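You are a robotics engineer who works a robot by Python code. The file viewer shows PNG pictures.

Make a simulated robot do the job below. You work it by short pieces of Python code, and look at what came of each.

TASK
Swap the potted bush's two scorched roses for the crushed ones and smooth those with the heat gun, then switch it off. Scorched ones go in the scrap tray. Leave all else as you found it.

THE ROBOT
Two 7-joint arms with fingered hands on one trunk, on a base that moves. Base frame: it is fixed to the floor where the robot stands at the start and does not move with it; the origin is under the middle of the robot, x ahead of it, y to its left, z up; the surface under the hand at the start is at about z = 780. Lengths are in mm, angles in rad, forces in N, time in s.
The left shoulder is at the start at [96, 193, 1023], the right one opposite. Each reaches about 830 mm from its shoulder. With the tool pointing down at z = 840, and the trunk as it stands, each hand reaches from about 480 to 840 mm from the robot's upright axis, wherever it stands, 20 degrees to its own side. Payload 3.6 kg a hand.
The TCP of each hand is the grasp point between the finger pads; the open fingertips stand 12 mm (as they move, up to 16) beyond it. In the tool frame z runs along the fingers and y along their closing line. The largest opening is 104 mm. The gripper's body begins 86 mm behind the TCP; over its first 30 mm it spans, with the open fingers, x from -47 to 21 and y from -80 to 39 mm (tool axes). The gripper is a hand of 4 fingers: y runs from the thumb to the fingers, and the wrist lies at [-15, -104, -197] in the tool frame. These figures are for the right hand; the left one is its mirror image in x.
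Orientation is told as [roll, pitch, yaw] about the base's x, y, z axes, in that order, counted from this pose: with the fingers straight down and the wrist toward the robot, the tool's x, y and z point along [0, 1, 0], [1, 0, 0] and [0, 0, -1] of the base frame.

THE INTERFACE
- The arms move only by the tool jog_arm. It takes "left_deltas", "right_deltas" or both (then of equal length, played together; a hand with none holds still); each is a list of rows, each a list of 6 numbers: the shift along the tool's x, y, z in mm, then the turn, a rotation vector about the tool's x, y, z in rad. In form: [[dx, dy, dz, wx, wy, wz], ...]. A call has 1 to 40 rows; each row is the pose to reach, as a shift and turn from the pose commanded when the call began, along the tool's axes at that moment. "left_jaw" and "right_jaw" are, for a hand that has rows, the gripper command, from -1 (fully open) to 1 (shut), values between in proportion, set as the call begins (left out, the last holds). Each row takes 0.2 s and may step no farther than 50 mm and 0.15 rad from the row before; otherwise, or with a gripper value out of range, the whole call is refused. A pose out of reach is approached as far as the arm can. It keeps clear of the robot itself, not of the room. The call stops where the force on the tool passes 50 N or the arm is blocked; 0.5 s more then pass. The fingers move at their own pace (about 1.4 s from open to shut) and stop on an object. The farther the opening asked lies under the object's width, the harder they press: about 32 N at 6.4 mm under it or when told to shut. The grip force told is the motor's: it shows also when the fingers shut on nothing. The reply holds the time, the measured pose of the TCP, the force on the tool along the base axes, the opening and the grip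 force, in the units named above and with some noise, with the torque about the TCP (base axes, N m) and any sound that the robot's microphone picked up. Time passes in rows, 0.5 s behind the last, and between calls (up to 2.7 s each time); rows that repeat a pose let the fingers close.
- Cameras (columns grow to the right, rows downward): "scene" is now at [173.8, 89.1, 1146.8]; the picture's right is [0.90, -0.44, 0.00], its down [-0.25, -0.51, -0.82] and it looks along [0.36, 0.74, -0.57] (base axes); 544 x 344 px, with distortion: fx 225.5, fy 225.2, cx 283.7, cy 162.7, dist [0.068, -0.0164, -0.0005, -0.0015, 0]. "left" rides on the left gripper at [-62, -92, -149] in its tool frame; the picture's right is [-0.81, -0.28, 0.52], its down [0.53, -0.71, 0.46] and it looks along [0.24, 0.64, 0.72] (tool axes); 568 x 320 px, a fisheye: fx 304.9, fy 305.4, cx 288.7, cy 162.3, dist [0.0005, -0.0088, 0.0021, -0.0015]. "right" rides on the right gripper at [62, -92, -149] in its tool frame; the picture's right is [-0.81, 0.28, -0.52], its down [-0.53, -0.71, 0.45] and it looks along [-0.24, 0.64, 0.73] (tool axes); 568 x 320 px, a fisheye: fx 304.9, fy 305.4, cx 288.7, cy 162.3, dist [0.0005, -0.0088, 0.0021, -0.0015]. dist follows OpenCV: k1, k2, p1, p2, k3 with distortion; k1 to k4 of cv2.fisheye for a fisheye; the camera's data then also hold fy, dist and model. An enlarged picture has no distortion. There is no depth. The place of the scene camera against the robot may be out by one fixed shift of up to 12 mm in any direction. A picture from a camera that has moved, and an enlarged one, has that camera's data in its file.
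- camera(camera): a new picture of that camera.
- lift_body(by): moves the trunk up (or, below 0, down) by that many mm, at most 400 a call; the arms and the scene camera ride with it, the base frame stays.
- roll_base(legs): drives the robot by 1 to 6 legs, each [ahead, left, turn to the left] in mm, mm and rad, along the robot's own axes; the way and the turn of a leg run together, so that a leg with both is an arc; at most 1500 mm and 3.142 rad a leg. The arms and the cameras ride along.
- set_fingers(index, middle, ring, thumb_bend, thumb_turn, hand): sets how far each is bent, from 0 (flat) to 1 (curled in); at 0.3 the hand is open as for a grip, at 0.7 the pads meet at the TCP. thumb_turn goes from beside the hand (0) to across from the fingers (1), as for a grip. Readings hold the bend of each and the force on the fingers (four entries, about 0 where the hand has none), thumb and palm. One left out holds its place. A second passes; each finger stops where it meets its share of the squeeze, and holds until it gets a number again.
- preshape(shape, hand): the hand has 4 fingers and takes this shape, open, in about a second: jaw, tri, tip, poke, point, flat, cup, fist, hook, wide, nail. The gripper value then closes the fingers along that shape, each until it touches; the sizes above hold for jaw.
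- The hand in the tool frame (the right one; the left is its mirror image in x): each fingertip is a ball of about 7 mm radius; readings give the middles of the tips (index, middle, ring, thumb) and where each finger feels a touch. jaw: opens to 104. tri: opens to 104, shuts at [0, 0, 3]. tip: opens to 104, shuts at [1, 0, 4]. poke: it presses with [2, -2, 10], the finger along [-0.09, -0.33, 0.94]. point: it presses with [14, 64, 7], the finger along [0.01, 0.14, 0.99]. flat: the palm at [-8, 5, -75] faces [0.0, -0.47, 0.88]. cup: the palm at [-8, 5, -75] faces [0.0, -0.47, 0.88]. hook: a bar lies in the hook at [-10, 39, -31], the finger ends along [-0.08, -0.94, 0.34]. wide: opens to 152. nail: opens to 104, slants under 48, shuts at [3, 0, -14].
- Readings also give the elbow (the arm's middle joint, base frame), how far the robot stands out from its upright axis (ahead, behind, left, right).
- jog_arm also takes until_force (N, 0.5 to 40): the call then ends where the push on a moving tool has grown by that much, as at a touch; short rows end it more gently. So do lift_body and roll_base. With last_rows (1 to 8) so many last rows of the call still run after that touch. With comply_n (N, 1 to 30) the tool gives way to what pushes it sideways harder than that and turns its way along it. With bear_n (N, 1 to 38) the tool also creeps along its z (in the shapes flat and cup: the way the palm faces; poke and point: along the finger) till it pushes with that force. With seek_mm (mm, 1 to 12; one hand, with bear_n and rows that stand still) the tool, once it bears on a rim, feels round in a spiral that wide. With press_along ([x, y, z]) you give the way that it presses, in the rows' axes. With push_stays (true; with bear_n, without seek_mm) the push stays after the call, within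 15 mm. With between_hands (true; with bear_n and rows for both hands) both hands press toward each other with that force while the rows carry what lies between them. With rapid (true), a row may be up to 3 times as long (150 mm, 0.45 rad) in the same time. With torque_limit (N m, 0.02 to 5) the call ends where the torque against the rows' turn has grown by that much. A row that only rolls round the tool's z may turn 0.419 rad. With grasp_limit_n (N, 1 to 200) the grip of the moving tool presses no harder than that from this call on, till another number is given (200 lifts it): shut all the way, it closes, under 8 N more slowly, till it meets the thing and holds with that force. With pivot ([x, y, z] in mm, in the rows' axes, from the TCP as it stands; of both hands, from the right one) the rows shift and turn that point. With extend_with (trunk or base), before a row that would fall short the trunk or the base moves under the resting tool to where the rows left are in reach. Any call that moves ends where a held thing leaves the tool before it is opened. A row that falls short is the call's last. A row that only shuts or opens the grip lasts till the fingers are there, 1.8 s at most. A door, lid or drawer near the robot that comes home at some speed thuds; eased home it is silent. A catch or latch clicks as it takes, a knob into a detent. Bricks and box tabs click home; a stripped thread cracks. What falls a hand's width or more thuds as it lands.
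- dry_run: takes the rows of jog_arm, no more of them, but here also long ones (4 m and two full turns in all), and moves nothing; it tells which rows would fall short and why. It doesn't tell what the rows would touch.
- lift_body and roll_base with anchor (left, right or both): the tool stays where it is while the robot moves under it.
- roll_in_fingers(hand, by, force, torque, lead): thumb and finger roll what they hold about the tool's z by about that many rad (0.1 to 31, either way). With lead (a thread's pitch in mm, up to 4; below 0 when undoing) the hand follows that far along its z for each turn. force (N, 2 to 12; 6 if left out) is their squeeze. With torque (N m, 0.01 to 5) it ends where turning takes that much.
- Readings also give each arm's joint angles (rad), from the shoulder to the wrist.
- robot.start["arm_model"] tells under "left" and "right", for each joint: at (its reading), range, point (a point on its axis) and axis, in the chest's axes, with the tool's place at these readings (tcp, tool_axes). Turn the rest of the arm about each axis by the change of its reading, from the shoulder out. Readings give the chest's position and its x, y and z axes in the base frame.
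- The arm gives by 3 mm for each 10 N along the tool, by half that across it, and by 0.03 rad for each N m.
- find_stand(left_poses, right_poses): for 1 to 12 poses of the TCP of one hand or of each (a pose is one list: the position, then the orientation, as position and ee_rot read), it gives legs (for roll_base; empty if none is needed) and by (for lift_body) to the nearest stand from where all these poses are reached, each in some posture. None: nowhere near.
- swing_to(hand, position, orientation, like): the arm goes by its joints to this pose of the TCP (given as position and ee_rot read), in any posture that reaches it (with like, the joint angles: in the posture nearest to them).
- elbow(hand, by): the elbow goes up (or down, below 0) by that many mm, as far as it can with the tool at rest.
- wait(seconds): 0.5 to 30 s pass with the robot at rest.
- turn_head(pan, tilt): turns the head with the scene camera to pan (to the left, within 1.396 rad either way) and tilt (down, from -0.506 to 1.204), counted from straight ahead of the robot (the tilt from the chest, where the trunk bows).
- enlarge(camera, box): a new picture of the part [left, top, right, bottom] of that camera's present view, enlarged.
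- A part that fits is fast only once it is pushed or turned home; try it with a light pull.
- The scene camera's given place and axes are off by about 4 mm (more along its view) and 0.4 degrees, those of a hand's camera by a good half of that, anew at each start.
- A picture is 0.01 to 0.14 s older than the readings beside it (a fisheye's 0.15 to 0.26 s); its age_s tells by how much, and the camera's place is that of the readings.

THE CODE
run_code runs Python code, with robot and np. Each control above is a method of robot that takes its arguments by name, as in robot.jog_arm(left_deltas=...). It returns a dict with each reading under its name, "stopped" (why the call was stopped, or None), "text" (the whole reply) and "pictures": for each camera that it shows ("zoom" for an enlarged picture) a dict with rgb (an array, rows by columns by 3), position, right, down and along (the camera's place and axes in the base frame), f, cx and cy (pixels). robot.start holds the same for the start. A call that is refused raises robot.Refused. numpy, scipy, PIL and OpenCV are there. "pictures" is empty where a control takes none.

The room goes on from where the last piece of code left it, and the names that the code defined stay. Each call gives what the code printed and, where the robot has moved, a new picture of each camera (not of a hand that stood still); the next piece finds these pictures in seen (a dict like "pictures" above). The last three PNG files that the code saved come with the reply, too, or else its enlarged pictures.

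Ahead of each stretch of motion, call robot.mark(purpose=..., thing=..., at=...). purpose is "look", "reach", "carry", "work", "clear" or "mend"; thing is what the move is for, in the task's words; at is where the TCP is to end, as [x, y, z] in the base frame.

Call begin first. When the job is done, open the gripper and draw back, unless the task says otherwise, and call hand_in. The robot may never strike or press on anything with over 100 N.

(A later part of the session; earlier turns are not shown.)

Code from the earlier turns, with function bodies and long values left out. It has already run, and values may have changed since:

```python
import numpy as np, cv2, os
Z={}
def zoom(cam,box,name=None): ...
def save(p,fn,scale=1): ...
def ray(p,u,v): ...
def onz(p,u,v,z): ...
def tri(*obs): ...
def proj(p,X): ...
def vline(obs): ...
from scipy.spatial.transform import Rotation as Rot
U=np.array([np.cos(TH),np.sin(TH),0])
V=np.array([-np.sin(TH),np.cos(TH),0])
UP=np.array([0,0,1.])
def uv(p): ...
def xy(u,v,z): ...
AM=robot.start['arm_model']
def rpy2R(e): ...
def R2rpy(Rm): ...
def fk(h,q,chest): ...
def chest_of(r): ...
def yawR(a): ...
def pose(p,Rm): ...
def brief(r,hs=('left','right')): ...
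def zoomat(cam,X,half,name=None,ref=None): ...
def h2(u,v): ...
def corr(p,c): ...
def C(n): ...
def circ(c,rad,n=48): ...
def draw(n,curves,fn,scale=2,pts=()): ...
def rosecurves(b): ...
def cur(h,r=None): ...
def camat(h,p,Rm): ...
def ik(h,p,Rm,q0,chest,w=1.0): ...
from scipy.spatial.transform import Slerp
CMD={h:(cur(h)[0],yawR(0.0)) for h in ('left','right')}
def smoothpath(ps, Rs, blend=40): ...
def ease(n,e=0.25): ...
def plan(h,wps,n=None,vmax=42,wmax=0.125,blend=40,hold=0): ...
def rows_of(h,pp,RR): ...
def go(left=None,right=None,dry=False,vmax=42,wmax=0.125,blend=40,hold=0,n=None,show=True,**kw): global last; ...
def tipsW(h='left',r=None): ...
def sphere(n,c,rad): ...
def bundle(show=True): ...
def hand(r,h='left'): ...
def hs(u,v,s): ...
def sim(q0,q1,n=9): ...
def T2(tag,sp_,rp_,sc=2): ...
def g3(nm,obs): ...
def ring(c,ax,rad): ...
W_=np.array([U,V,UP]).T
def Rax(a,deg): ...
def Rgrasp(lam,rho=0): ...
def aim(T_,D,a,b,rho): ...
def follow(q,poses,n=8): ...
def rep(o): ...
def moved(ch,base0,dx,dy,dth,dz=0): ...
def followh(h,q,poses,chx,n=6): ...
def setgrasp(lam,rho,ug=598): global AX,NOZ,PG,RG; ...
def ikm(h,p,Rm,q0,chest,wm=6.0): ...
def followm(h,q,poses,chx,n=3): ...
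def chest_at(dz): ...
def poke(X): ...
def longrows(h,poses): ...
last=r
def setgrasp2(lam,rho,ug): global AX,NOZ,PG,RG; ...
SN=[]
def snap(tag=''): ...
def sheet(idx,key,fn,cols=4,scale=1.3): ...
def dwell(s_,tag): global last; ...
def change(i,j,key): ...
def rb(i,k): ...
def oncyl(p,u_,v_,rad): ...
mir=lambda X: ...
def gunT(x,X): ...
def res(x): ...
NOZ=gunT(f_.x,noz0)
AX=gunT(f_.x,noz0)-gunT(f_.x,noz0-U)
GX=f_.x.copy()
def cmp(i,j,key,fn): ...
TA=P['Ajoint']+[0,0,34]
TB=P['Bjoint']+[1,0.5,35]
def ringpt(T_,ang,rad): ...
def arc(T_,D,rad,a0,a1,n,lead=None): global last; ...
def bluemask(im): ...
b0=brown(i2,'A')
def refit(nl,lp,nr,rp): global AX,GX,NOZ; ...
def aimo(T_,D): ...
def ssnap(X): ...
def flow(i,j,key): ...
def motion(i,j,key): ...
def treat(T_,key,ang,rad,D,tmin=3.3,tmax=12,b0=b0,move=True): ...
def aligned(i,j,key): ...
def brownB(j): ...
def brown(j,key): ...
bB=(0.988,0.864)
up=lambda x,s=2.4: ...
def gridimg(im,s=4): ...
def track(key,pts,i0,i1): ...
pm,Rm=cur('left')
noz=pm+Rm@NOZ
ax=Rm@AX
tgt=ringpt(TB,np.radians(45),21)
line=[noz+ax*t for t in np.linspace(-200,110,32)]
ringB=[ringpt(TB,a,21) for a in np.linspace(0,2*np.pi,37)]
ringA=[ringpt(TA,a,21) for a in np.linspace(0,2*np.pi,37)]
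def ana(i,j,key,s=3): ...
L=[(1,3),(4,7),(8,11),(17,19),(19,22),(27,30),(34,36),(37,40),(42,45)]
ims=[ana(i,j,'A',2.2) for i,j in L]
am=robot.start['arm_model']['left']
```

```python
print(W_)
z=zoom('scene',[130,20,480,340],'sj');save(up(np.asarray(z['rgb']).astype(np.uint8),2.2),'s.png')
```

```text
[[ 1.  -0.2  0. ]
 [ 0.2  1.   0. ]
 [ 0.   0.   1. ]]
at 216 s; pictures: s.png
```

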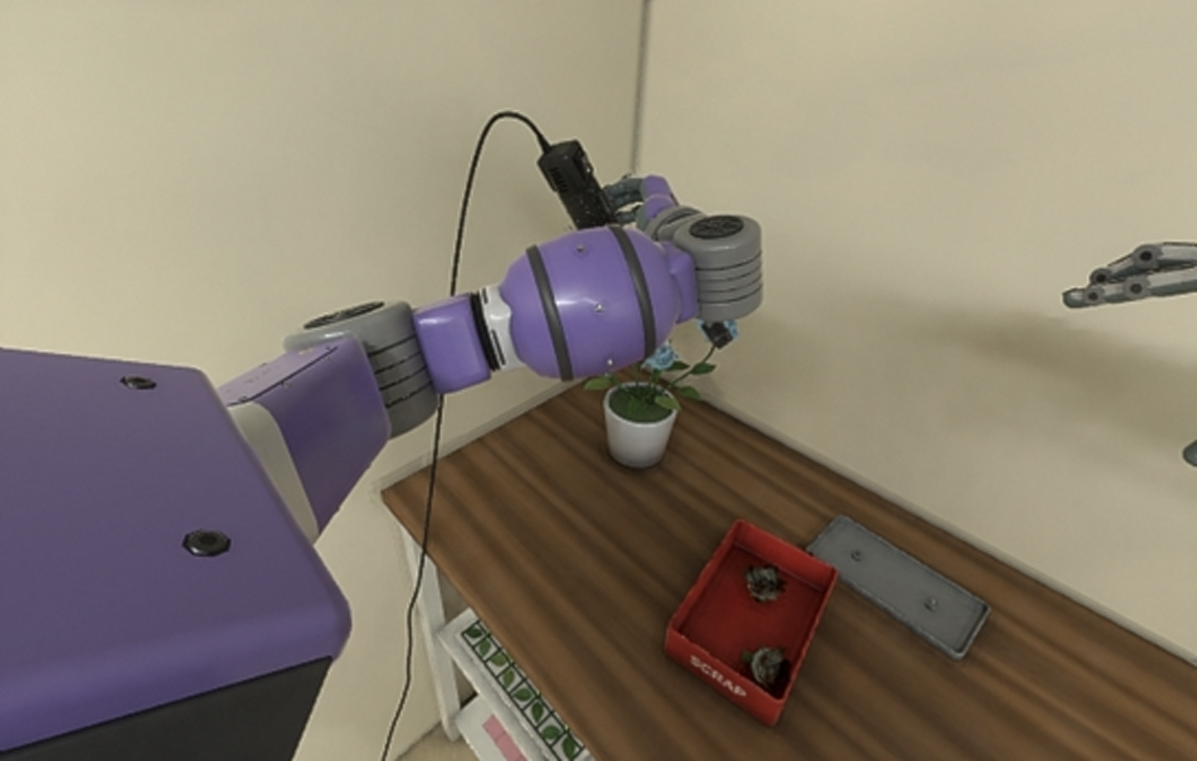

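```python
chx=chest_of(last);q0=np.array(last['left_joint angles']);lo,hi=np.array(AM['left']['range']).T
Rc=CMD['left'][1]
def jetR(phi,el,roll):
    # jet comes FROM azimuth phi (table frame) at elevation el
    d=-(np.cos(np.radians(el))*(np.cos(np.radians(phi))*U+np.sin(np.radians(phi))*V)+np.sin(np.radians(el))*UP)
    a0=Rc@AX;a0/=np.linalg.norm(a0);c=np.cross(a0,d);ang=np.arctan2(np.linalg.norm(c),a0@d)
    R1=Rot.from_rotvec(c/np.linalg.norm(c)*ang).as_matrix()@Rc
    return Rot.from_rotvec(d*np.radians(roll)).as_matrix()@R1,d
def jetpose(T_,D,phi,el,roll):
    R1,d=jetR(phi,el,roll);return T_-d*D-R1@NOZ,R1
for phi,el in [(0,90),(300,82),(300,72),(270,72),(270,80),(330,75)]:
    for roll in (-30,-15,0,15,30,45):
        pB=jetpose(ringpt(TB,np.radians(334),21),100,phi,el,roll);pA=jetpose(ringpt(TA,np.radians(312),21),100,phi,el,roll)
        o=followm('left',q0,[pB,pA],chx,n=3)
        cam=pB[0]+pB[1]@np.array([-62,-92,-149])
        print(phi,el,roll,'rot',round(np.degrees(Rot.from_matrix(pB[1]@Rc.T).magnitude())),' | '.join(f"e{e:.0f} m{np.minimum(q-lo,hi-q).min():.2f} q{np.round(q,1).tolist()}" for q,e,_ in o),'cam',np.round(uv(cam)))
```

```text
0 90 -30 rot 42 e58 m0.16 q[1.7, 0.1, -1.1, 0.2, -0.3, -1.5, 0.1] | e58 m0.16 q[1.7, 0.3, -0.8, 0.2, -0.6, -1.4, 0.1] cam [ 849.   87. 1195.]
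0 90 -15 rot 33 e20 m0.17 q[1.7, 0.1, -0.9, 0.2, -0.5, -1.4, 0.0] | e20 m0.16 q[1.7, 0.3, -0.8, 0.2, -0.6, -1.2, -0.0] cam [ 801.   83. 1195.]
0 90 0 rot 29 e0 m0.56 q[1.5, 0.3, -0.8, 0.8, -0.5, -1.4, -0.2] | e0 m0.72 q[1.5, 0.5, -0.7, 0.8, -0.5, -1.3, -0.2] cam [ 755.   92. 1195.]
0 90 15 rot 33 e0 m0.61 q[1.4, 0.6, -0.9, 1.2, -0.3, -1.4, -0.3] | e0 m0.82 q[1.4, 0.8, -0.8, 1.2, -0.2, -1.2, -0.3] cam [ 712.  113. 1195.]
0 90 30 rot 42 e0 m0.79 q[1.4, 0.8, -1.0, 1.5, -0.0, -1.2, -0.3] | e0 m1.04 q[1.4, 1.0, -1.0, 1.4, 0.0, -1.0, -0.2] cam [ 675.  144. 1195.]
0 90 45 rot 53 e0 m0.94 q[1.4, 1.0, -1.1, 1.6, 0.1, -0.9, -0.3] | e0 m1.09 q[1.4, 1.2, -1.1, 1.4, 0.2, -0.6, -0.3] cam [ 648.  183. 1195.]
300 82 -30 rot 46 e73 m0.16 q[1.7, 0.1, -0.9, 0.2, -0.6, -1.5, 0.0] | e71 m0.16 q[1.6, 0.2, -0.8, 0.2, -0.7, -1.4, 0.0] cam [ 865.   67. 1169.]
300 82 -15 rot 38 e35 m0.16 q[1.7, 0.1, -0.9, 0.2, -0.6, -1.4, -0.0] | e33 m0.16 q[1.6, 0.2, -0.8, 0.2, -0.7, -1.3, -0.0] cam [ 818.   62. 1171.]
300 82 0 rot 35 e0 m0.38 q[1.6, 0.2, -0.8, 0.4, -0.7, -1.4, -0.2] | e0 m0.44 q[1.5, 0.3, -0.8, 0.5, -0.6, -1.2, -0.2] cam [ 771.   70. 1176.]
300 82 15 rot 38 e0 m0.61 q[1.5, 0.5, -0.9, 1.1, -0.4, -1.4, -0.3] | e0 m0.79 q[1.4, 0.7, -0.9, 1.0, -0.3, -1.2, -0.3] cam [ 728.   89. 1181.]
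300 82 30 rot 46 e0 m0.74 q[1.4, 0.7, -1.0, 1.4, -0.1, -1.3, -0.4] | e0 m0.96 q[1.4, 0.9, -1.0, 1.3, -0.1, -1.0, -0.3] cam [ 691.  119. 1187.]
300 82 45 rot 57 e0 m0.98 q[1.5, 0.9, -1.1, 1.5, 0.1, -1.0, -0.4] | e0 m1.11 q[1.4, 1.1, -1.1, 1.4, 0.2, -0.8, -0.4] cam [ 663.  157. 1194.]
300 72 -30 rot 53 e94 m0.17 q[1.6, 0.0, -1.2, 0.2, -0.5, -1.6, 0.0] | e89 m0.16 q[1.6, 0.2, -1.2, 0.2, -0.5, -1.4, 0.1] cam [ 883.   48. 1131.]
300 72 -15 rot 46 e56 m0.16 q[1.6, 0.0, -1.0, 0.2, -0.7, -1.4, -0.0] | e51 m0.16 q[1.6, 0.2, -1.0, 0.2, -0.7, -1.3, -0.0] cam [ 837.   41. 1137.]
300 72 0 rot 44 e18 m0.17 q[1.6, 0.1, -1.1, 0.2, -0.5, -1.3, -0.1] | e13 m0.17 q[1.6, 0.2, -1.0, 0.2, -0.6, -1.2, -0.1] cam [ 790.   46. 1146.]
300 72 15 rot 46 e0 m0.65 q[1.5, 0.3, -1.0, 0.8, -0.5, -1.4, -0.3] | e0 m0.80 q[1.4, 0.5, -0.9, 0.8, -0.5, -1.2, -0.3] cam [ 747.   62. 1157.]
300 72 30 rot 53 e0 m0.71 q[1.4, 0.6, -1.1, 1.2, -0.2, -1.3, -0.4] | e0 m0.90 q[1.4, 0.7, -1.0, 1.2, -0.2, -1.1, -0.4] cam [ 710.   89. 1171.]
300 72 45 rot 62 e0 m0.89 q[1.5, 0.8, -1.2, 1.4, 0.0, -1.1, -0.5] | e0 m1.12 q[1.4, 0.9, -1.2, 1.4, 0.1, -0.9, -0.5] cam [ 682.  125. 1186.]
270 72 -30 rot 48 e73 m0.16 q[1.6, 0.0, -1.0, 0.2, -0.7, -1.7, 0.2] | e67 m0.16 q[1.6, 0.2, -1.0, 0.2, -0.7, -1.5, 0.2] cam [ 863.   43. 1132.]
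270 72 -15 rot 41 e36 m0.16 q[1.6, 0.0, -0.8, 0.2, -1.0, -1.5, 0.1] | e30 m0.17 q[1.6, 0.2, -0.7, 0.2, -1.0, -1.4, 0.2] cam [ 816.   36. 1129.]
270 72 0 rot 38 e0 m0.36 q[1.5, 0.1, -0.8, 0.4, -1.0, -1.4, -0.0] | e0 m0.54 q[1.4, 0.3, -0.7, 0.6, -0.9, -1.4, -0.0] cam [ 769.   41. 1131.]
270 72 15 rot 41 e0 m0.55 q[1.3, 0.4, -0.9, 1.1, -0.7, -1.5, -0.3] | e0 m0.70 q[1.3, 0.6, -0.8, 1.1, -0.7, -1.3, -0.2] cam [ 724.   57. 1136.]
270 72 30 rot 48 e0 m0.64 q[1.3, 0.6, -1.0, 1.4, -0.5, -1.4, -0.3] | e0 m0.83 q[1.2, 0.8, -1.0, 1.4, -0.4, -1.2, -0.3] cam [ 686.   83. 1145.]
270 72 45 rot 58 e0 m0.83 q[1.4, 0.8, -1.1, 1.6, -0.2, -1.2, -0.3] | e0 m0.97 q[1.3, 1.0, -1.1, 1.5, -0.2, -0.9, -0.2] cam [ 656.  119. 1156.]
270 80 -30 rot 44 e65 m0.16 q[1.7, 0.1, -1.0, 0.2, -0.6, -1.6, 0.1] | e61 m0.16 q[1.6, 0.2, -0.9, 0.2, -0.7, -1.4, 0.1] cam [ 857.   60. 1161.]
270 80 -15 rot 36 e27 m0.16 q[1.7, 0.1, -0.8, 0.2, -0.7, -1.5, 0.1] | e23 m0.16 q[1.6, 0.2, -0.8, 0.2, -0.8, -1.3, 0.1] cam [ 810.   54. 1160.]
270 80 0 rot 33 e0 m0.55 q[1.5, 0.2, -0.7, 0.7, -0.8, -1.5, -0.2] | e0 m0.68 q[1.4, 0.4, -0.7, 0.7, -0.8, -1.3, -0.1] cam [ 762.   61. 1161.]
270 80 15 rot 36 e0 m0.56 q[1.4, 0.5, -0.9, 1.2, -0.5, -1.4, -0.3] | e0 m0.74 q[1.3, 0.7, -0.8, 1.2, -0.4, -1.3, -0.2] cam [ 718.   79. 1165.]
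270 80 30 rot 44 e0 m0.69 q[1.4, 0.7, -1.0, 1.4, -0.3, -1.3, -0.3] | e0 m0.90 q[1.3, 0.9, -1.0, 1.4, -0.2, -1.1, -0.2] cam [ 681.  108. 1170.]
270 80 45 rot 55 e0 m0.90 q[1.4, 0.9, -1.1, 1.6, -0.1, -1.1, -0.3] | e0 m1.00 q[1.4, 1.1, -1.1, 1.5, -0.0, -0.8, -0.2] cam [ 652.  146. 1176.]
330 75 -30 rot 53 e98 m0.16 q[1.7, 0.1, -1.2, 0.2, -0.4, -1.4, -0.1] | e95 m0.16 q[1.6, 0.2, -1.1, 0.2, -0.5, -1.3, -0.1] cam [ 889.   66. 1156.]
330 75 -15 rot 46 e61 m0.16 q[1.7, 0.1, -1.1, 0.2, -0.4, -1.3, -0.1] | e58 m0.16 q[1.6, 0.2, -1.0, 0.2, -0.5, -1.2, -0.1] cam [ 843.   61. 1166.]
330 75 0 rot 44 e24 m0.17 q[1.7, 0.1, -1.1, 0.2, -0.4, -1.2, -0.2] | e22 m0.16 q[1.7, 0.3, -0.9, 0.2, -0.5, -1.0, -0.2] cam [ 797.   68. 1178.]
330 75 15 rot 46 e0 m0.62 q[1.6, 0.3, -1.0, 0.7, -0.3, -1.2, -0.4] | e0 m0.62 q[1.5, 0.5, -1.0, 0.7, -0.3, -1.1, -0.4] cam [ 755.   87. 1190.]
330 75 30 rot 53 e0 m0.81 q[1.5, 0.6, -1.1, 1.1, -0.0, -1.2, -0.5] | e0 m0.99 q[1.5, 0.7, -1.1, 1.0, 0.1, -1.0, -0.5] cam [ 720.  117. 1202.]
330 75 45 rot 62 e0 m0.99 q[1.5, 0.8, -1.1, 1.3, 0.3, -1.0, -0.6] | e0 m1.13 q[1.5, 0.9, -1.1, 1.2, 0.4, -0.8, -0.7] cam [ 694.  155. 1214.]
at 216 s; pictures: none, as the robot has not moved
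```

```python
JD=(305,78,24)
def swing(T0,D0,T1,D1,R1,k=4):
    R0=CMD['left'][1];sl=Slerp([0,1],Rot.from_matrix([R0,R1]));w=[]
    for s_ in np.linspace(0,1,k+1)[1:]:
        Rk=sl(s_).as_matrix();d=Rk@AX;d/=np.linalg.norm(d)
        w.append((T0+(T1-T0)*s_-d*(D0+(D1-D0)*s_)-Rk@NOZ+np.array([0,0,1.3]),Rk))
    return w
R5,d5=jetR(*JD)
T5B=ringpt(TB,np.radians(334),21);T5A=ringpt(TA,np.radians(312),21)
w=swing(ringpt(TB,np.radians(45),21),96,T5B,100,R5)
d=go(left=w,dry=True,vmax=25,wmax=0.09,blend=15)
if 'short' not in d['text'].lower() or 'no row' in d['text'].lower(): print('ok?')
```

```text
11 rows; every row is in reach
left fingertips at the last pose, as now bent (base frame): [[789.0, 402.0, 1216.0], [792.0, 403.0, 1233.0], [795.0, 399.0, 1249.0], [739.0, 397.0, 1233.0]]
ok?
at 216 s; pictures: scene
```

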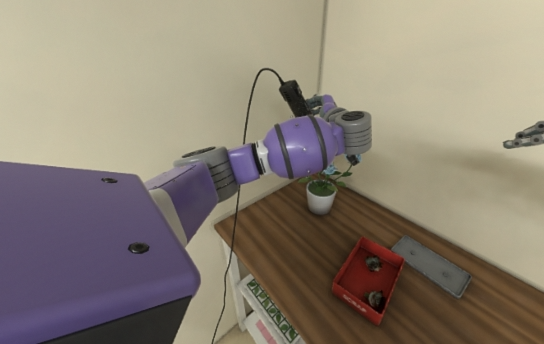

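```python
robot.mark(purpose='work',thing='second crushed rose (smooth its far side with the heat gun)',at=[float(x) for x in w[-1][0]])
r=go(left=w,vmax=25,wmax=0.09,blend=15,hold=1)
i0=len(SN)
ok=treat(TB,'B',334,21,100,tmin=4.4,tmax=4.4,b0=bB,move=False)
save(np.hstack([up(SN[i0]['B'],2.2),up(SN[-1]['B'],2.2),ana(i0+1,len(SN)-1,'B',2.2)]),'d.png')
```

```text
t 218.7 stopped None
left pos [768.0, 395.9, 1227.4] rot [1.561, 0.177, 0.077] F [-0.4, -0.1, -3.2] M [-0.04, -0.1, 0.01] open 30.5 grip 32.2
   q [1.52, 0.6, -1.15, 1.19, -0.16, -1.35, -0.32] elbow [406.2, 255.3, 1229.1] uv [ 449.8  166.8 1229.1]
  >> left joints allow a turn about the tool's z of: [0.873, -1.396]
t 218.7 B334 A [56.1 72.  90.   0. ] B [62.4 78.5 98.4  0. ]
t 219.8 B334 A [55.9 71.7 89.9  0. ] B [62.3 78.4 98.6  0. ]
      motion (1.03, (93, 123)) brown (0.985, 0.833)
t 220.9 B334 A [56.3 72.1 90.   0. ] B [62.8 78.7 98.8  0. ]
      motion (1.39, (227, 96)) brown (0.985, 0.836)
t 222.0 B334 A [56.  71.8 90.   0. ] B [62.4 78.4 98.6  0. ]
      motion (1.89, (218, 109)) brown (0.986, 0.833)
t 223.1 B334 A [56.1 71.9 90.   0. ] B [62.5 78.6 98.7  0. ]
      motion (2.19, (219, 110)) brown (0.987, 0.833)
at 223 s; pictures: scene, left, d.png
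```

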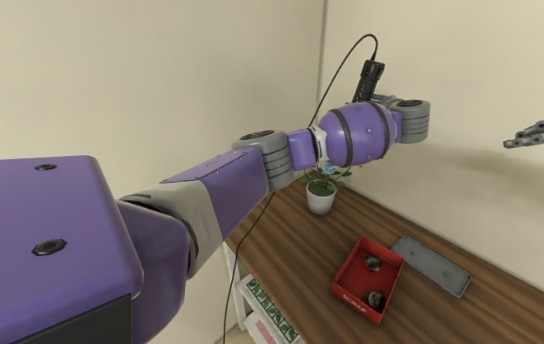

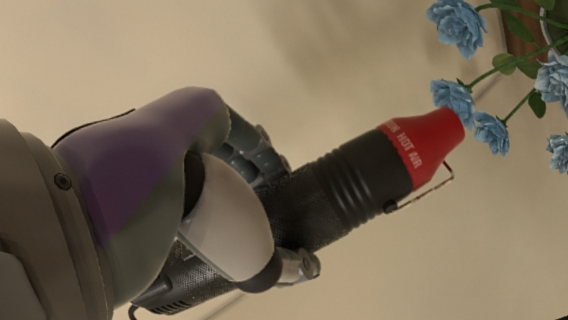

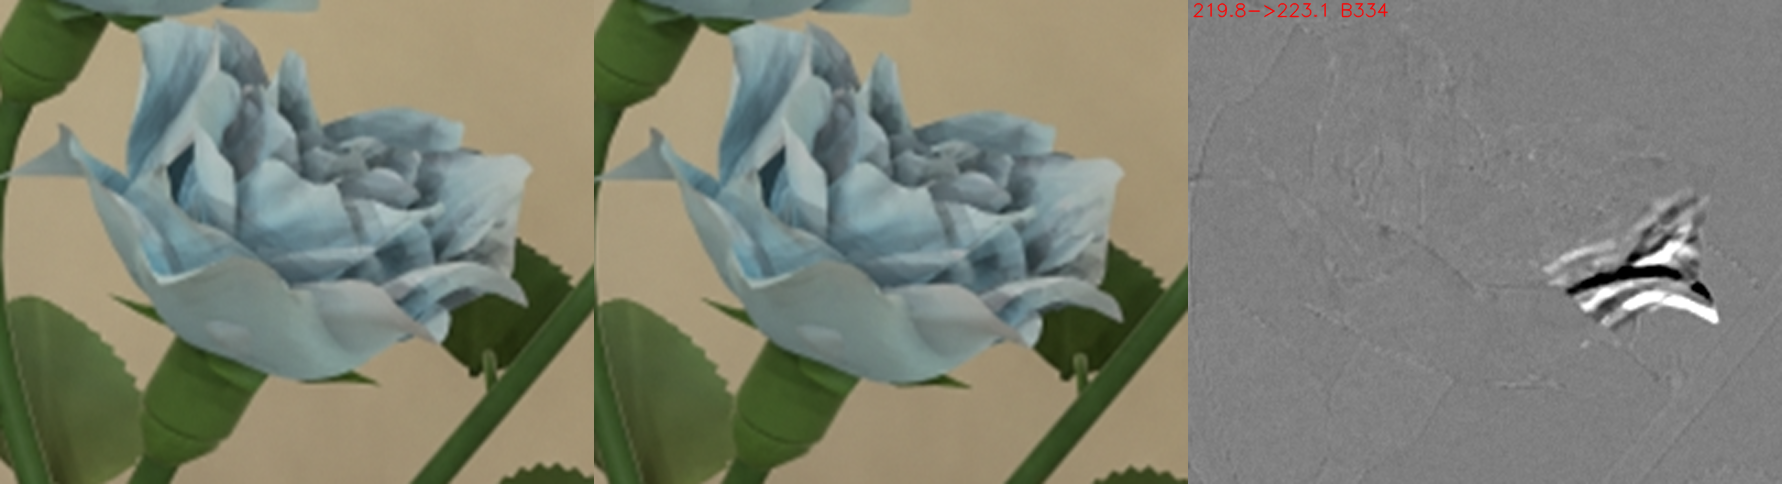

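```python
i1=len(SN)
ok=treat(TB,'B',334,21,100,tmin=1.1,tmax=11,b0=bB,move=False)
save(np.hstack([up(SN[i0]['B'],2.2),up(SN[-1]['B'],2.2),ana(i1,len(SN)-1,'B',2.2)]),'d.png')
```

```text
t 223.1 B334 A [56.  71.8 90.   0. ] B [62.4 78.5 98.7  0. ]
t 224.2 B334 A [55.8 71.7 89.9  0. ] B [62.3 78.5 98.7  0. ]
      motion (2.18, (219, 112)) brown (0.983, 0.832)
t 225.3 B334 A [55.8 71.7 89.9  0. ] B [62.3 78.5 98.8  0. ]
      motion (2.09, (222, 112)) brown (0.987, 0.831)
t 226.5 B334 A [55.9 71.7 89.9  0. ] B [62.3 78.5 98.8  0. ]
      motion (2.54, (225, 110)) brown (0.983, 0.83)
t 227.6 B334 A [55.9 71.7 89.9  0. ] B [62.3 78.5 98.8  0. ]
      motion (2.33, (225, 115)) brown (0.984, 0.829)
t 228.8 B334 A [55.9 71.7 89.9  0. ] B [62.3 78.5 98.8  0. ]
      motion (0.47, (214, 139)) brown (0.987, 0.83)
t 229.9 B334 A [55.9 71.8 90.   0. ] B [62.3 78.5 98.8  0. ]
      motion (0.28, (67, 26)) brown (0.986, 0.83)
at 230 s; pictures: scene, d.png
```

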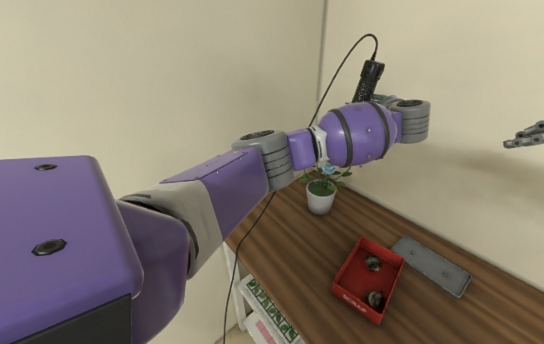

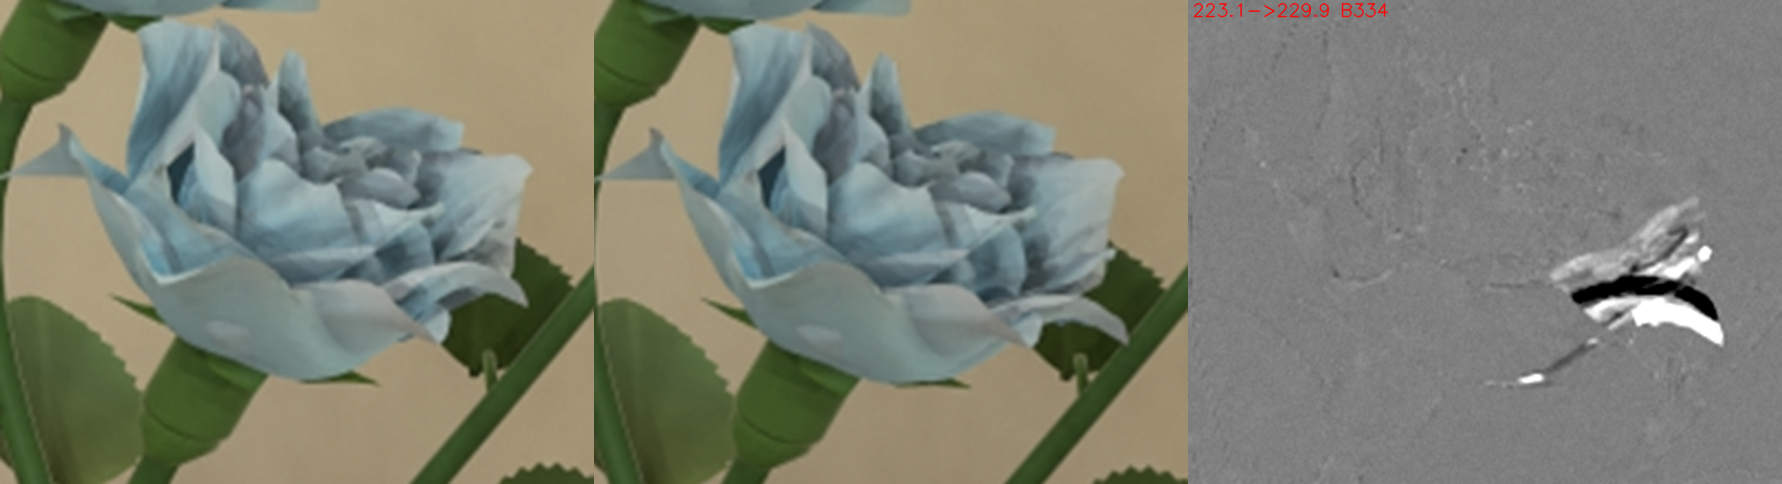

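```python
def T(n,x,y): return (C(n),(x+0.5)/2-0.5,(y+0.5)/2-0.5)
def pol(X,c):
    d=uv(X)-uv(c);return f"az {np.degrees(np.arctan2(d[1],d[0]))%360:5.0f} r {np.hypot(d[0],d[1]):4.1f} z {d[2]:5.1f}"
for nm,a,b in [('L0 spike',(484,913),(1100,548)),('F right',(672,987),(1110,167)),('R2',(718,973),(957,215)),('R',(718,908),(805,325)),('bk',(685,892),(778,410)),('L2',(582,846),(812,520)),('L1',(548,848),(855,563)),('heart',(640,903),(885,400))]:
    X,e=tri(T('rj',*a),T('lj',*b));print(nm,pol(X,TB),e)
a=np.asarray(Z['rj']['rgb']).astype(np.uint8);b=np.asarray(Z['lj']['rgb']).astype(np.uint8)
save(up(a[335:520,210:375],6),'a.png');save(up(np.rot90(b[70:410,265:568],-1).copy(),3.5),'b.png')
z=zoom('left',[500,30,568,190],'l2');save(up(np.rot90(np.asarray(z['rgb']).astype(np.uint8),-1).copy(),2),'c.png')
```

```text
L0 spike az   171 r 29.9 z -13.2 [0.8, 0.8]
F right az   283 r 34.4 z   5.6 [1.9, 1.9]
R2 az   325 r 27.5 z   3.9 [1.7, 1.7]
R az    10 r 21.0 z  12.0 [1.5, 1.5]
bk az    53 r 29.7 z   3.4 [1.6, 1.6]
L2 az   118 r 24.3 z   7.2 [2.0, 2.0]
L1 az   125 r 31.4 z   0.2 [0.9, 0.9]
heart az    60 r  5.6 z   4.7 [1.1, 1.1]
at 230 s; pictures: a.png, b.png, c.png
```

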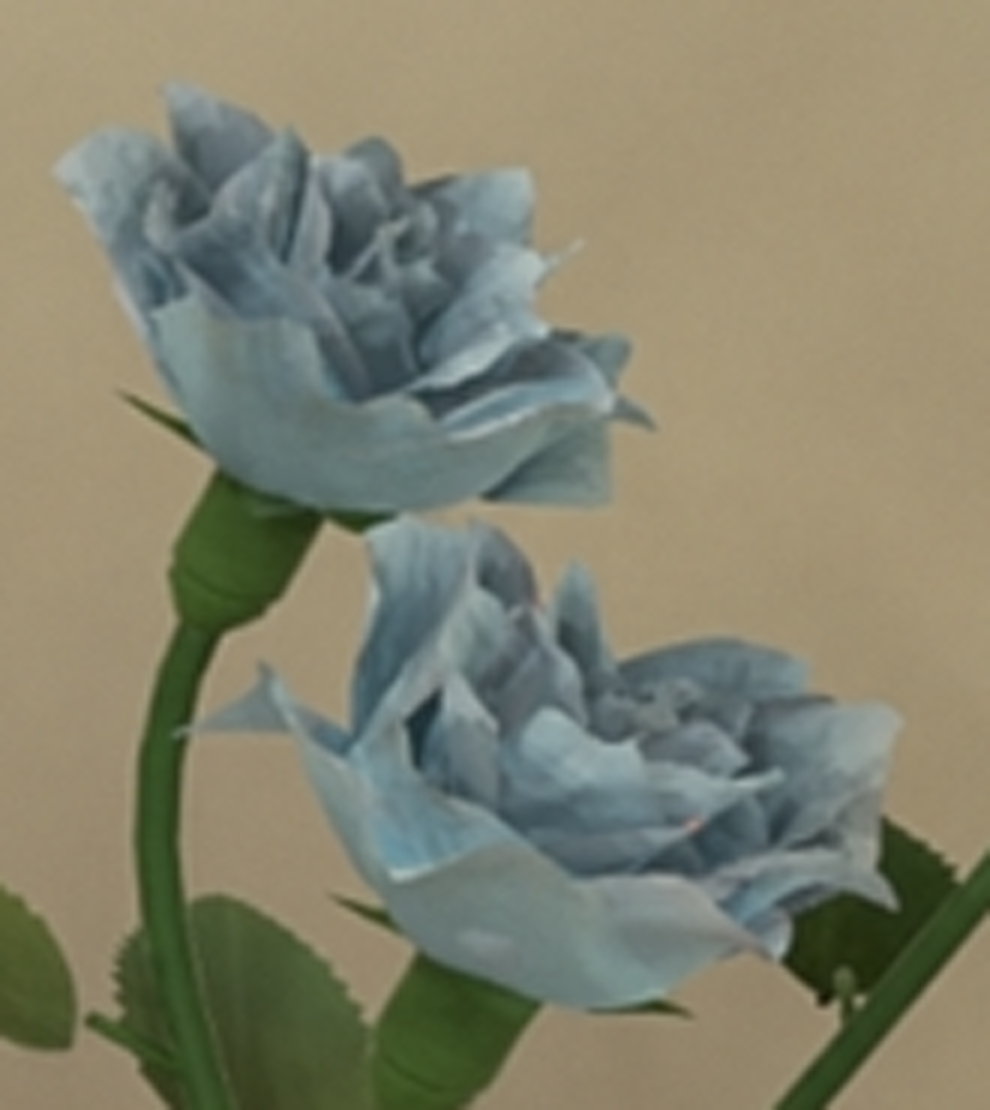

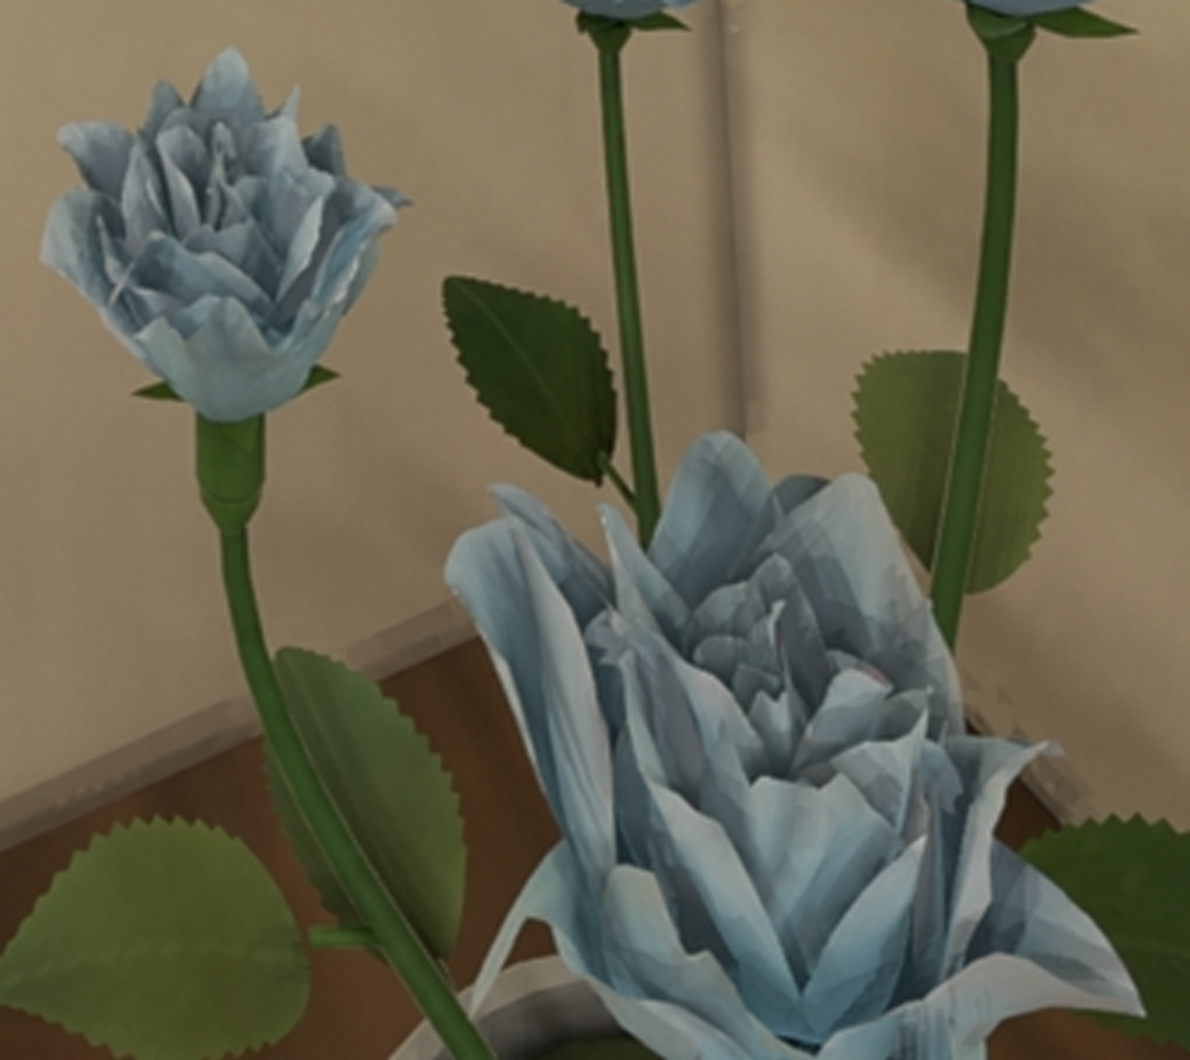

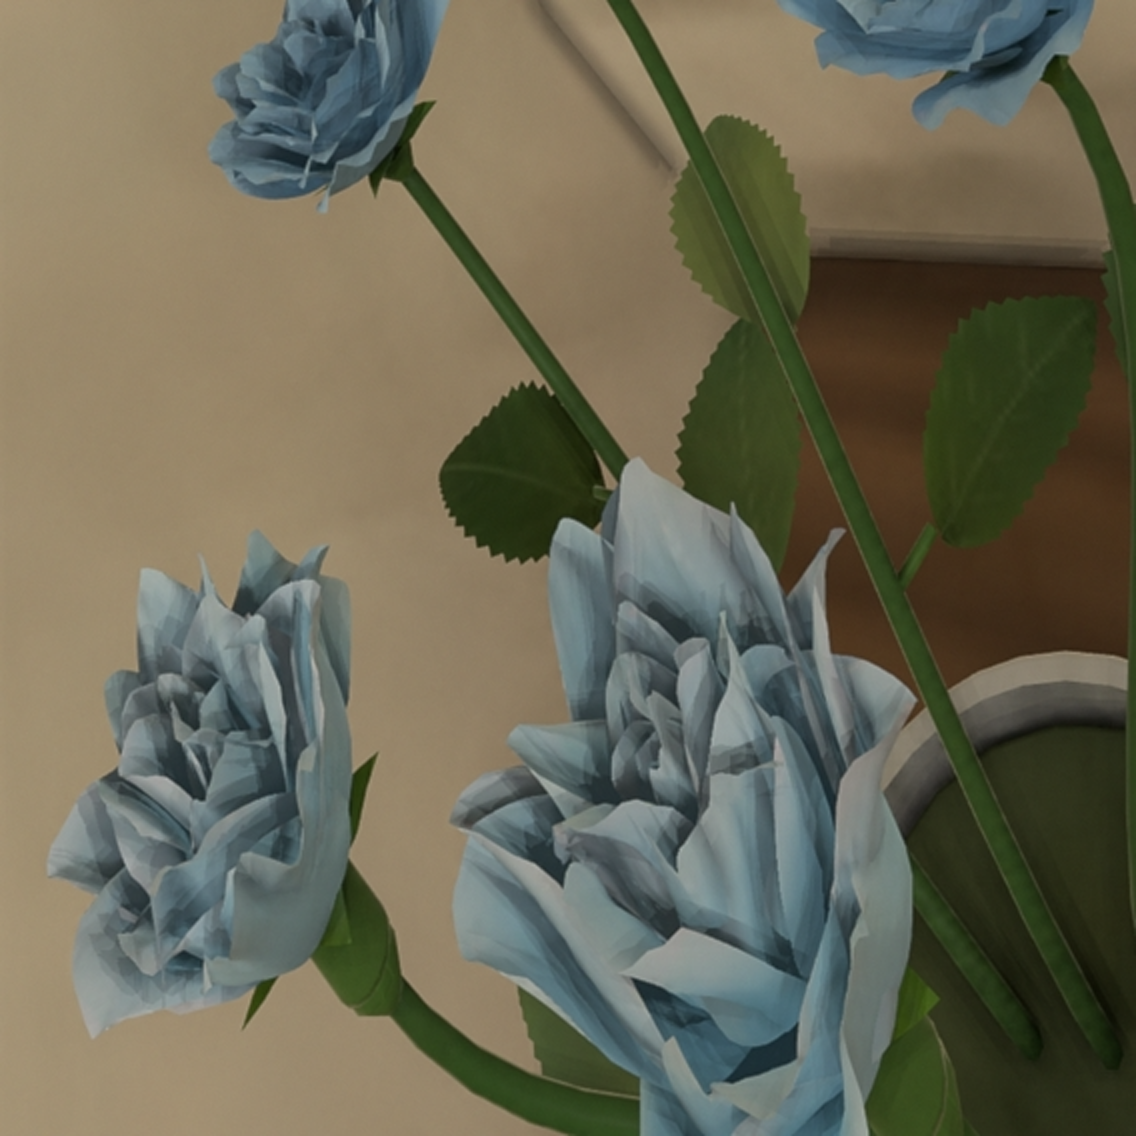

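```python
Ta=lambda x,y:(C('rj'),210+(x+0.5)/6-0.5,335+(y+0.5)/6-0.5)
Tb=lambda x,y:(C('lj'),265+(y+0.5)/3.5-0.5,70+339-((x+0.5)/3.5-0.5))
for nm,a,b in [('L1',(55,172),(45,255)),('L2',(170,85),(62,128)),('bk0',(372,138),(165,82)),('bk1',(530,172),(232,48)),('sp',(582,243),(296,88)),('bk2',(630,340),(330,125)),('sp2',(655,428),(410,203)),('nr2',(612,400),(392,208)),('F',(190,290),(165,322)),('Fm',(305,320),(230,298)),('heart',(410,222),(222,135))]:
    X,e=tri(Ta(*a),Tb(*b));print(nm,pol(X,TA),e)
L=[(11,12),(12,13),(13,14),(14,15),(15,16),(17,18),(18,19),(46,49),(50,53)]
ims=[ana(i,j,'A',2.2) for i,j in L]
save(np.vstack([np.hstack(ims[k:k+3]) for k in (0,3,6)]),'dA.png')
```

```text
L1 az   161 r 29.3 z  -2.7 [1.3, 1.3]
L2 az   122 r 34.5 z   1.9 [1.4, 1.4]
bk0 az    91 r 25.5 z   6.8 [1.8, 1.8]
bk1 az    63 r 31.9 z   8.0 [1.2, 1.2]
sp az    25 r 17.8 z  12.1 [1.3, 1.3]
bk2 az    29 r 30.8 z   0.4 [1.2, 1.2]
sp2 az   329 r 28.5 z   6.1 [1.4, 1.4]
nr2 az   313 r 26.7 z   9.6 [1.4, 1.4]
F az   224 r 26.4 z   3.9 [1.3, 1.3]
Fm az   245 r 23.6 z   6.5 [1.1, 1.1]
heart az    76 r  7.1 z   8.1 [1.9, 1.9]
at 230 s; pictures: dA.png
```

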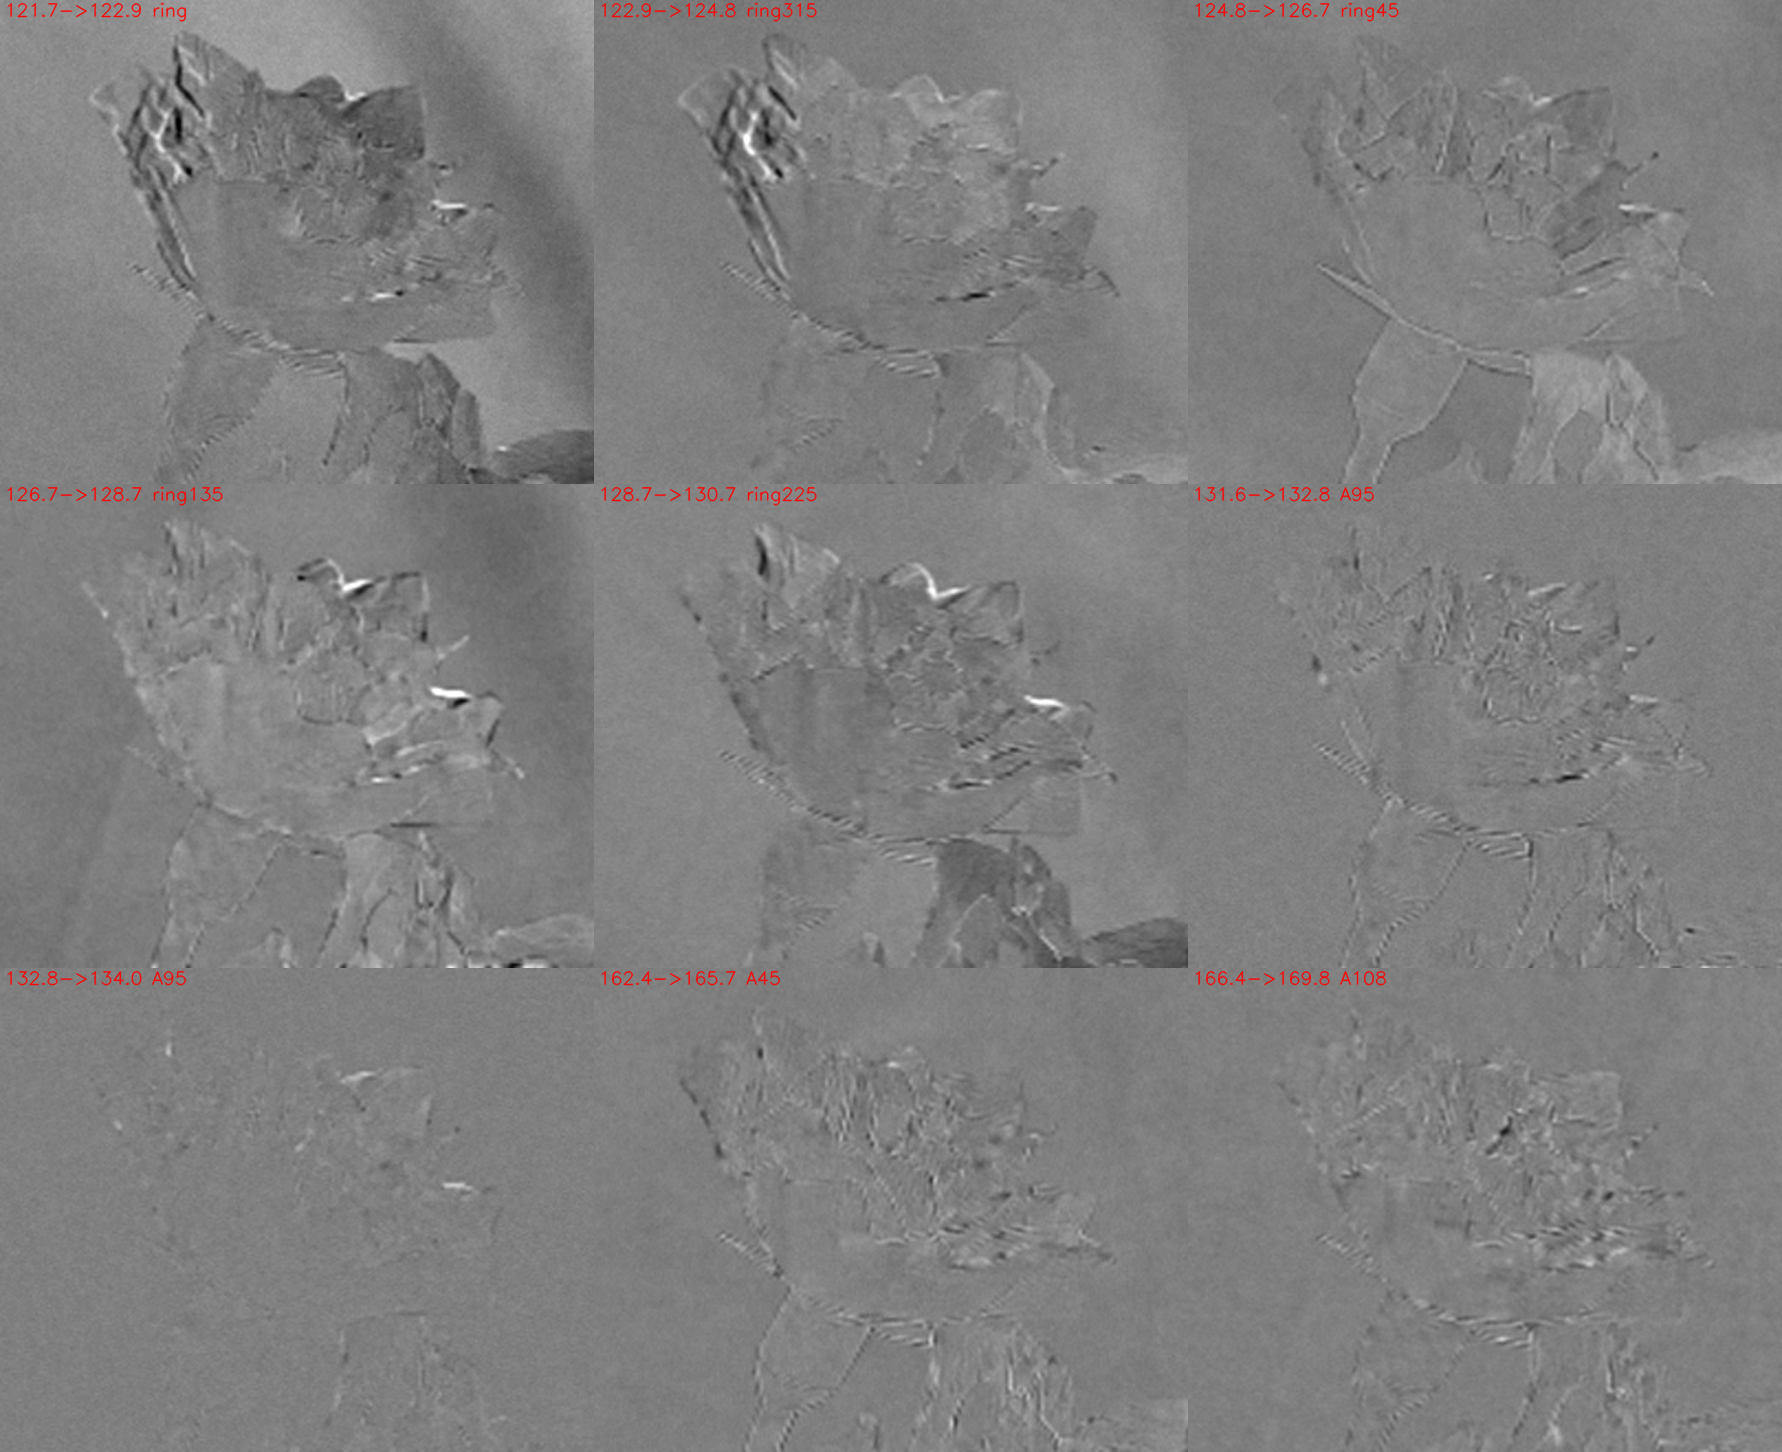

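```python
T5A=ringpt(TA,np.radians(320),20)
w=swing(T5B,100,T5A,101,R5,k=1)
d=go(left=w,dry=True,vmax=32)
assert 'every row is in reach' in d['text']
robot.mark(purpose='work',thing='first crushed rose (smooth its far side with the heat gun)',at=[float(x) for x in w[-1][0]])
r=go(left=w,vmax=32,hold=1)
i0=len(SN)
print('b0',b0)
ok=treat(TA,'A',320,20,101,tmin=4.4,tmax=13,b0=b0,move=False)
save(np.hstack([up(SN[i0]['A'],2.2),up(SN[-1]['A'],2.2),ana(i0+1,len(SN)-1,'A',2.2)]),'d.png')
```

```text
4 rows; every row is in reach
left fingertips at the last pose, as now bent (base frame): [[757.0, 497.0, 1202.0], [759.0, 496.0, 1219.0], [762.0, 494.0, 1234.0], [707.0, 492.0, 1217.0]]
t 231.3 stopped None
left pos [735.4, 491.2, 1210.9] rot [1.56, 0.177, 0.076] F [0.3, 0.0, -2.3] M [0.03, 0.0, 0.04] open 30.4 grip 32.6
   q [1.47, 0.77, -1.1, 1.15, -0.13, -1.14, -0.31] elbow [364.0, 291.1, 1225.3] uv [ 415.8  210.5 1225.3]
  >> left joints allow a turn about the tool's z of: [0.873, -1.222]
b0 (0.933, 0.83)
t 231.3 A320 A [57.4 73.7 92.8  0. ] B [ 63.1  79.7 100.6   0. ]
t 232.4 A320 A [57.8 73.9 92.8  0. ] B [ 63.6  80.1 101.    0. ]
      motion (0.81, (190, 133)) brown (0.931, 0.831)
t 233.5 A320 A [57.8 74.  92.9  0. ] B [ 63.6  80.2 101.    0. ]
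      motion (0.34, (58, 83)) brown (0.928, 0.83)
t 234.6 A320 A [57.6 73.9 92.9  0. ] B [ 63.6  80.2 101.    0. ]
      motion (2.3, (192, 131)) brown (0.928, 0.828)
t 235.7 A320 A [57.6 73.7 92.7  0. ] B [ 63.6  80.2 101.    0. ]
      motion (2.35, (202, 128)) brown (0.927, 0.829)
t 236.8 A320 A [57.5 73.7 92.8  0. ] B [ 63.5  80.1 101.    0. ]
      motion (2.47, (199, 141)) brown (0.927, 0.828)
t 237.9 A320 A [57.2 73.5 92.8  0. ] B [ 63.4  80.  101.    0. ]
      motion (2.39, (199, 134)) brown (0.923, 0.825)
t 239.0 A320 A [57.3 73.6 92.9  0. ] B [ 63.5  80.1 101.    0. ]
      motion (2.44, (203, 135)) brown (0.924, 0.825)
t 240.1 A320 A [57.5 73.7 93.1  0. ] B [ 63.5  80.1 100.9   0. ]
      motion (2.36, (193, 143)) brown (0.924, 0.826)
t 241.2 A320 A [57.4 73.7 93.2  0. ] B [ 63.4  80.  100.9   0. ]
      motion (1.96, (214, 138)) brown (0.919, 0.824)
t 242.3 A320 A [57.1 73.5 93.2  0. ] B [ 63.2  79.9 100.9   0. ]
      motion (0.25, (153, 145)) brown (0.918, 0.822)
at 242 s; pictures: scene, left, d.png
```

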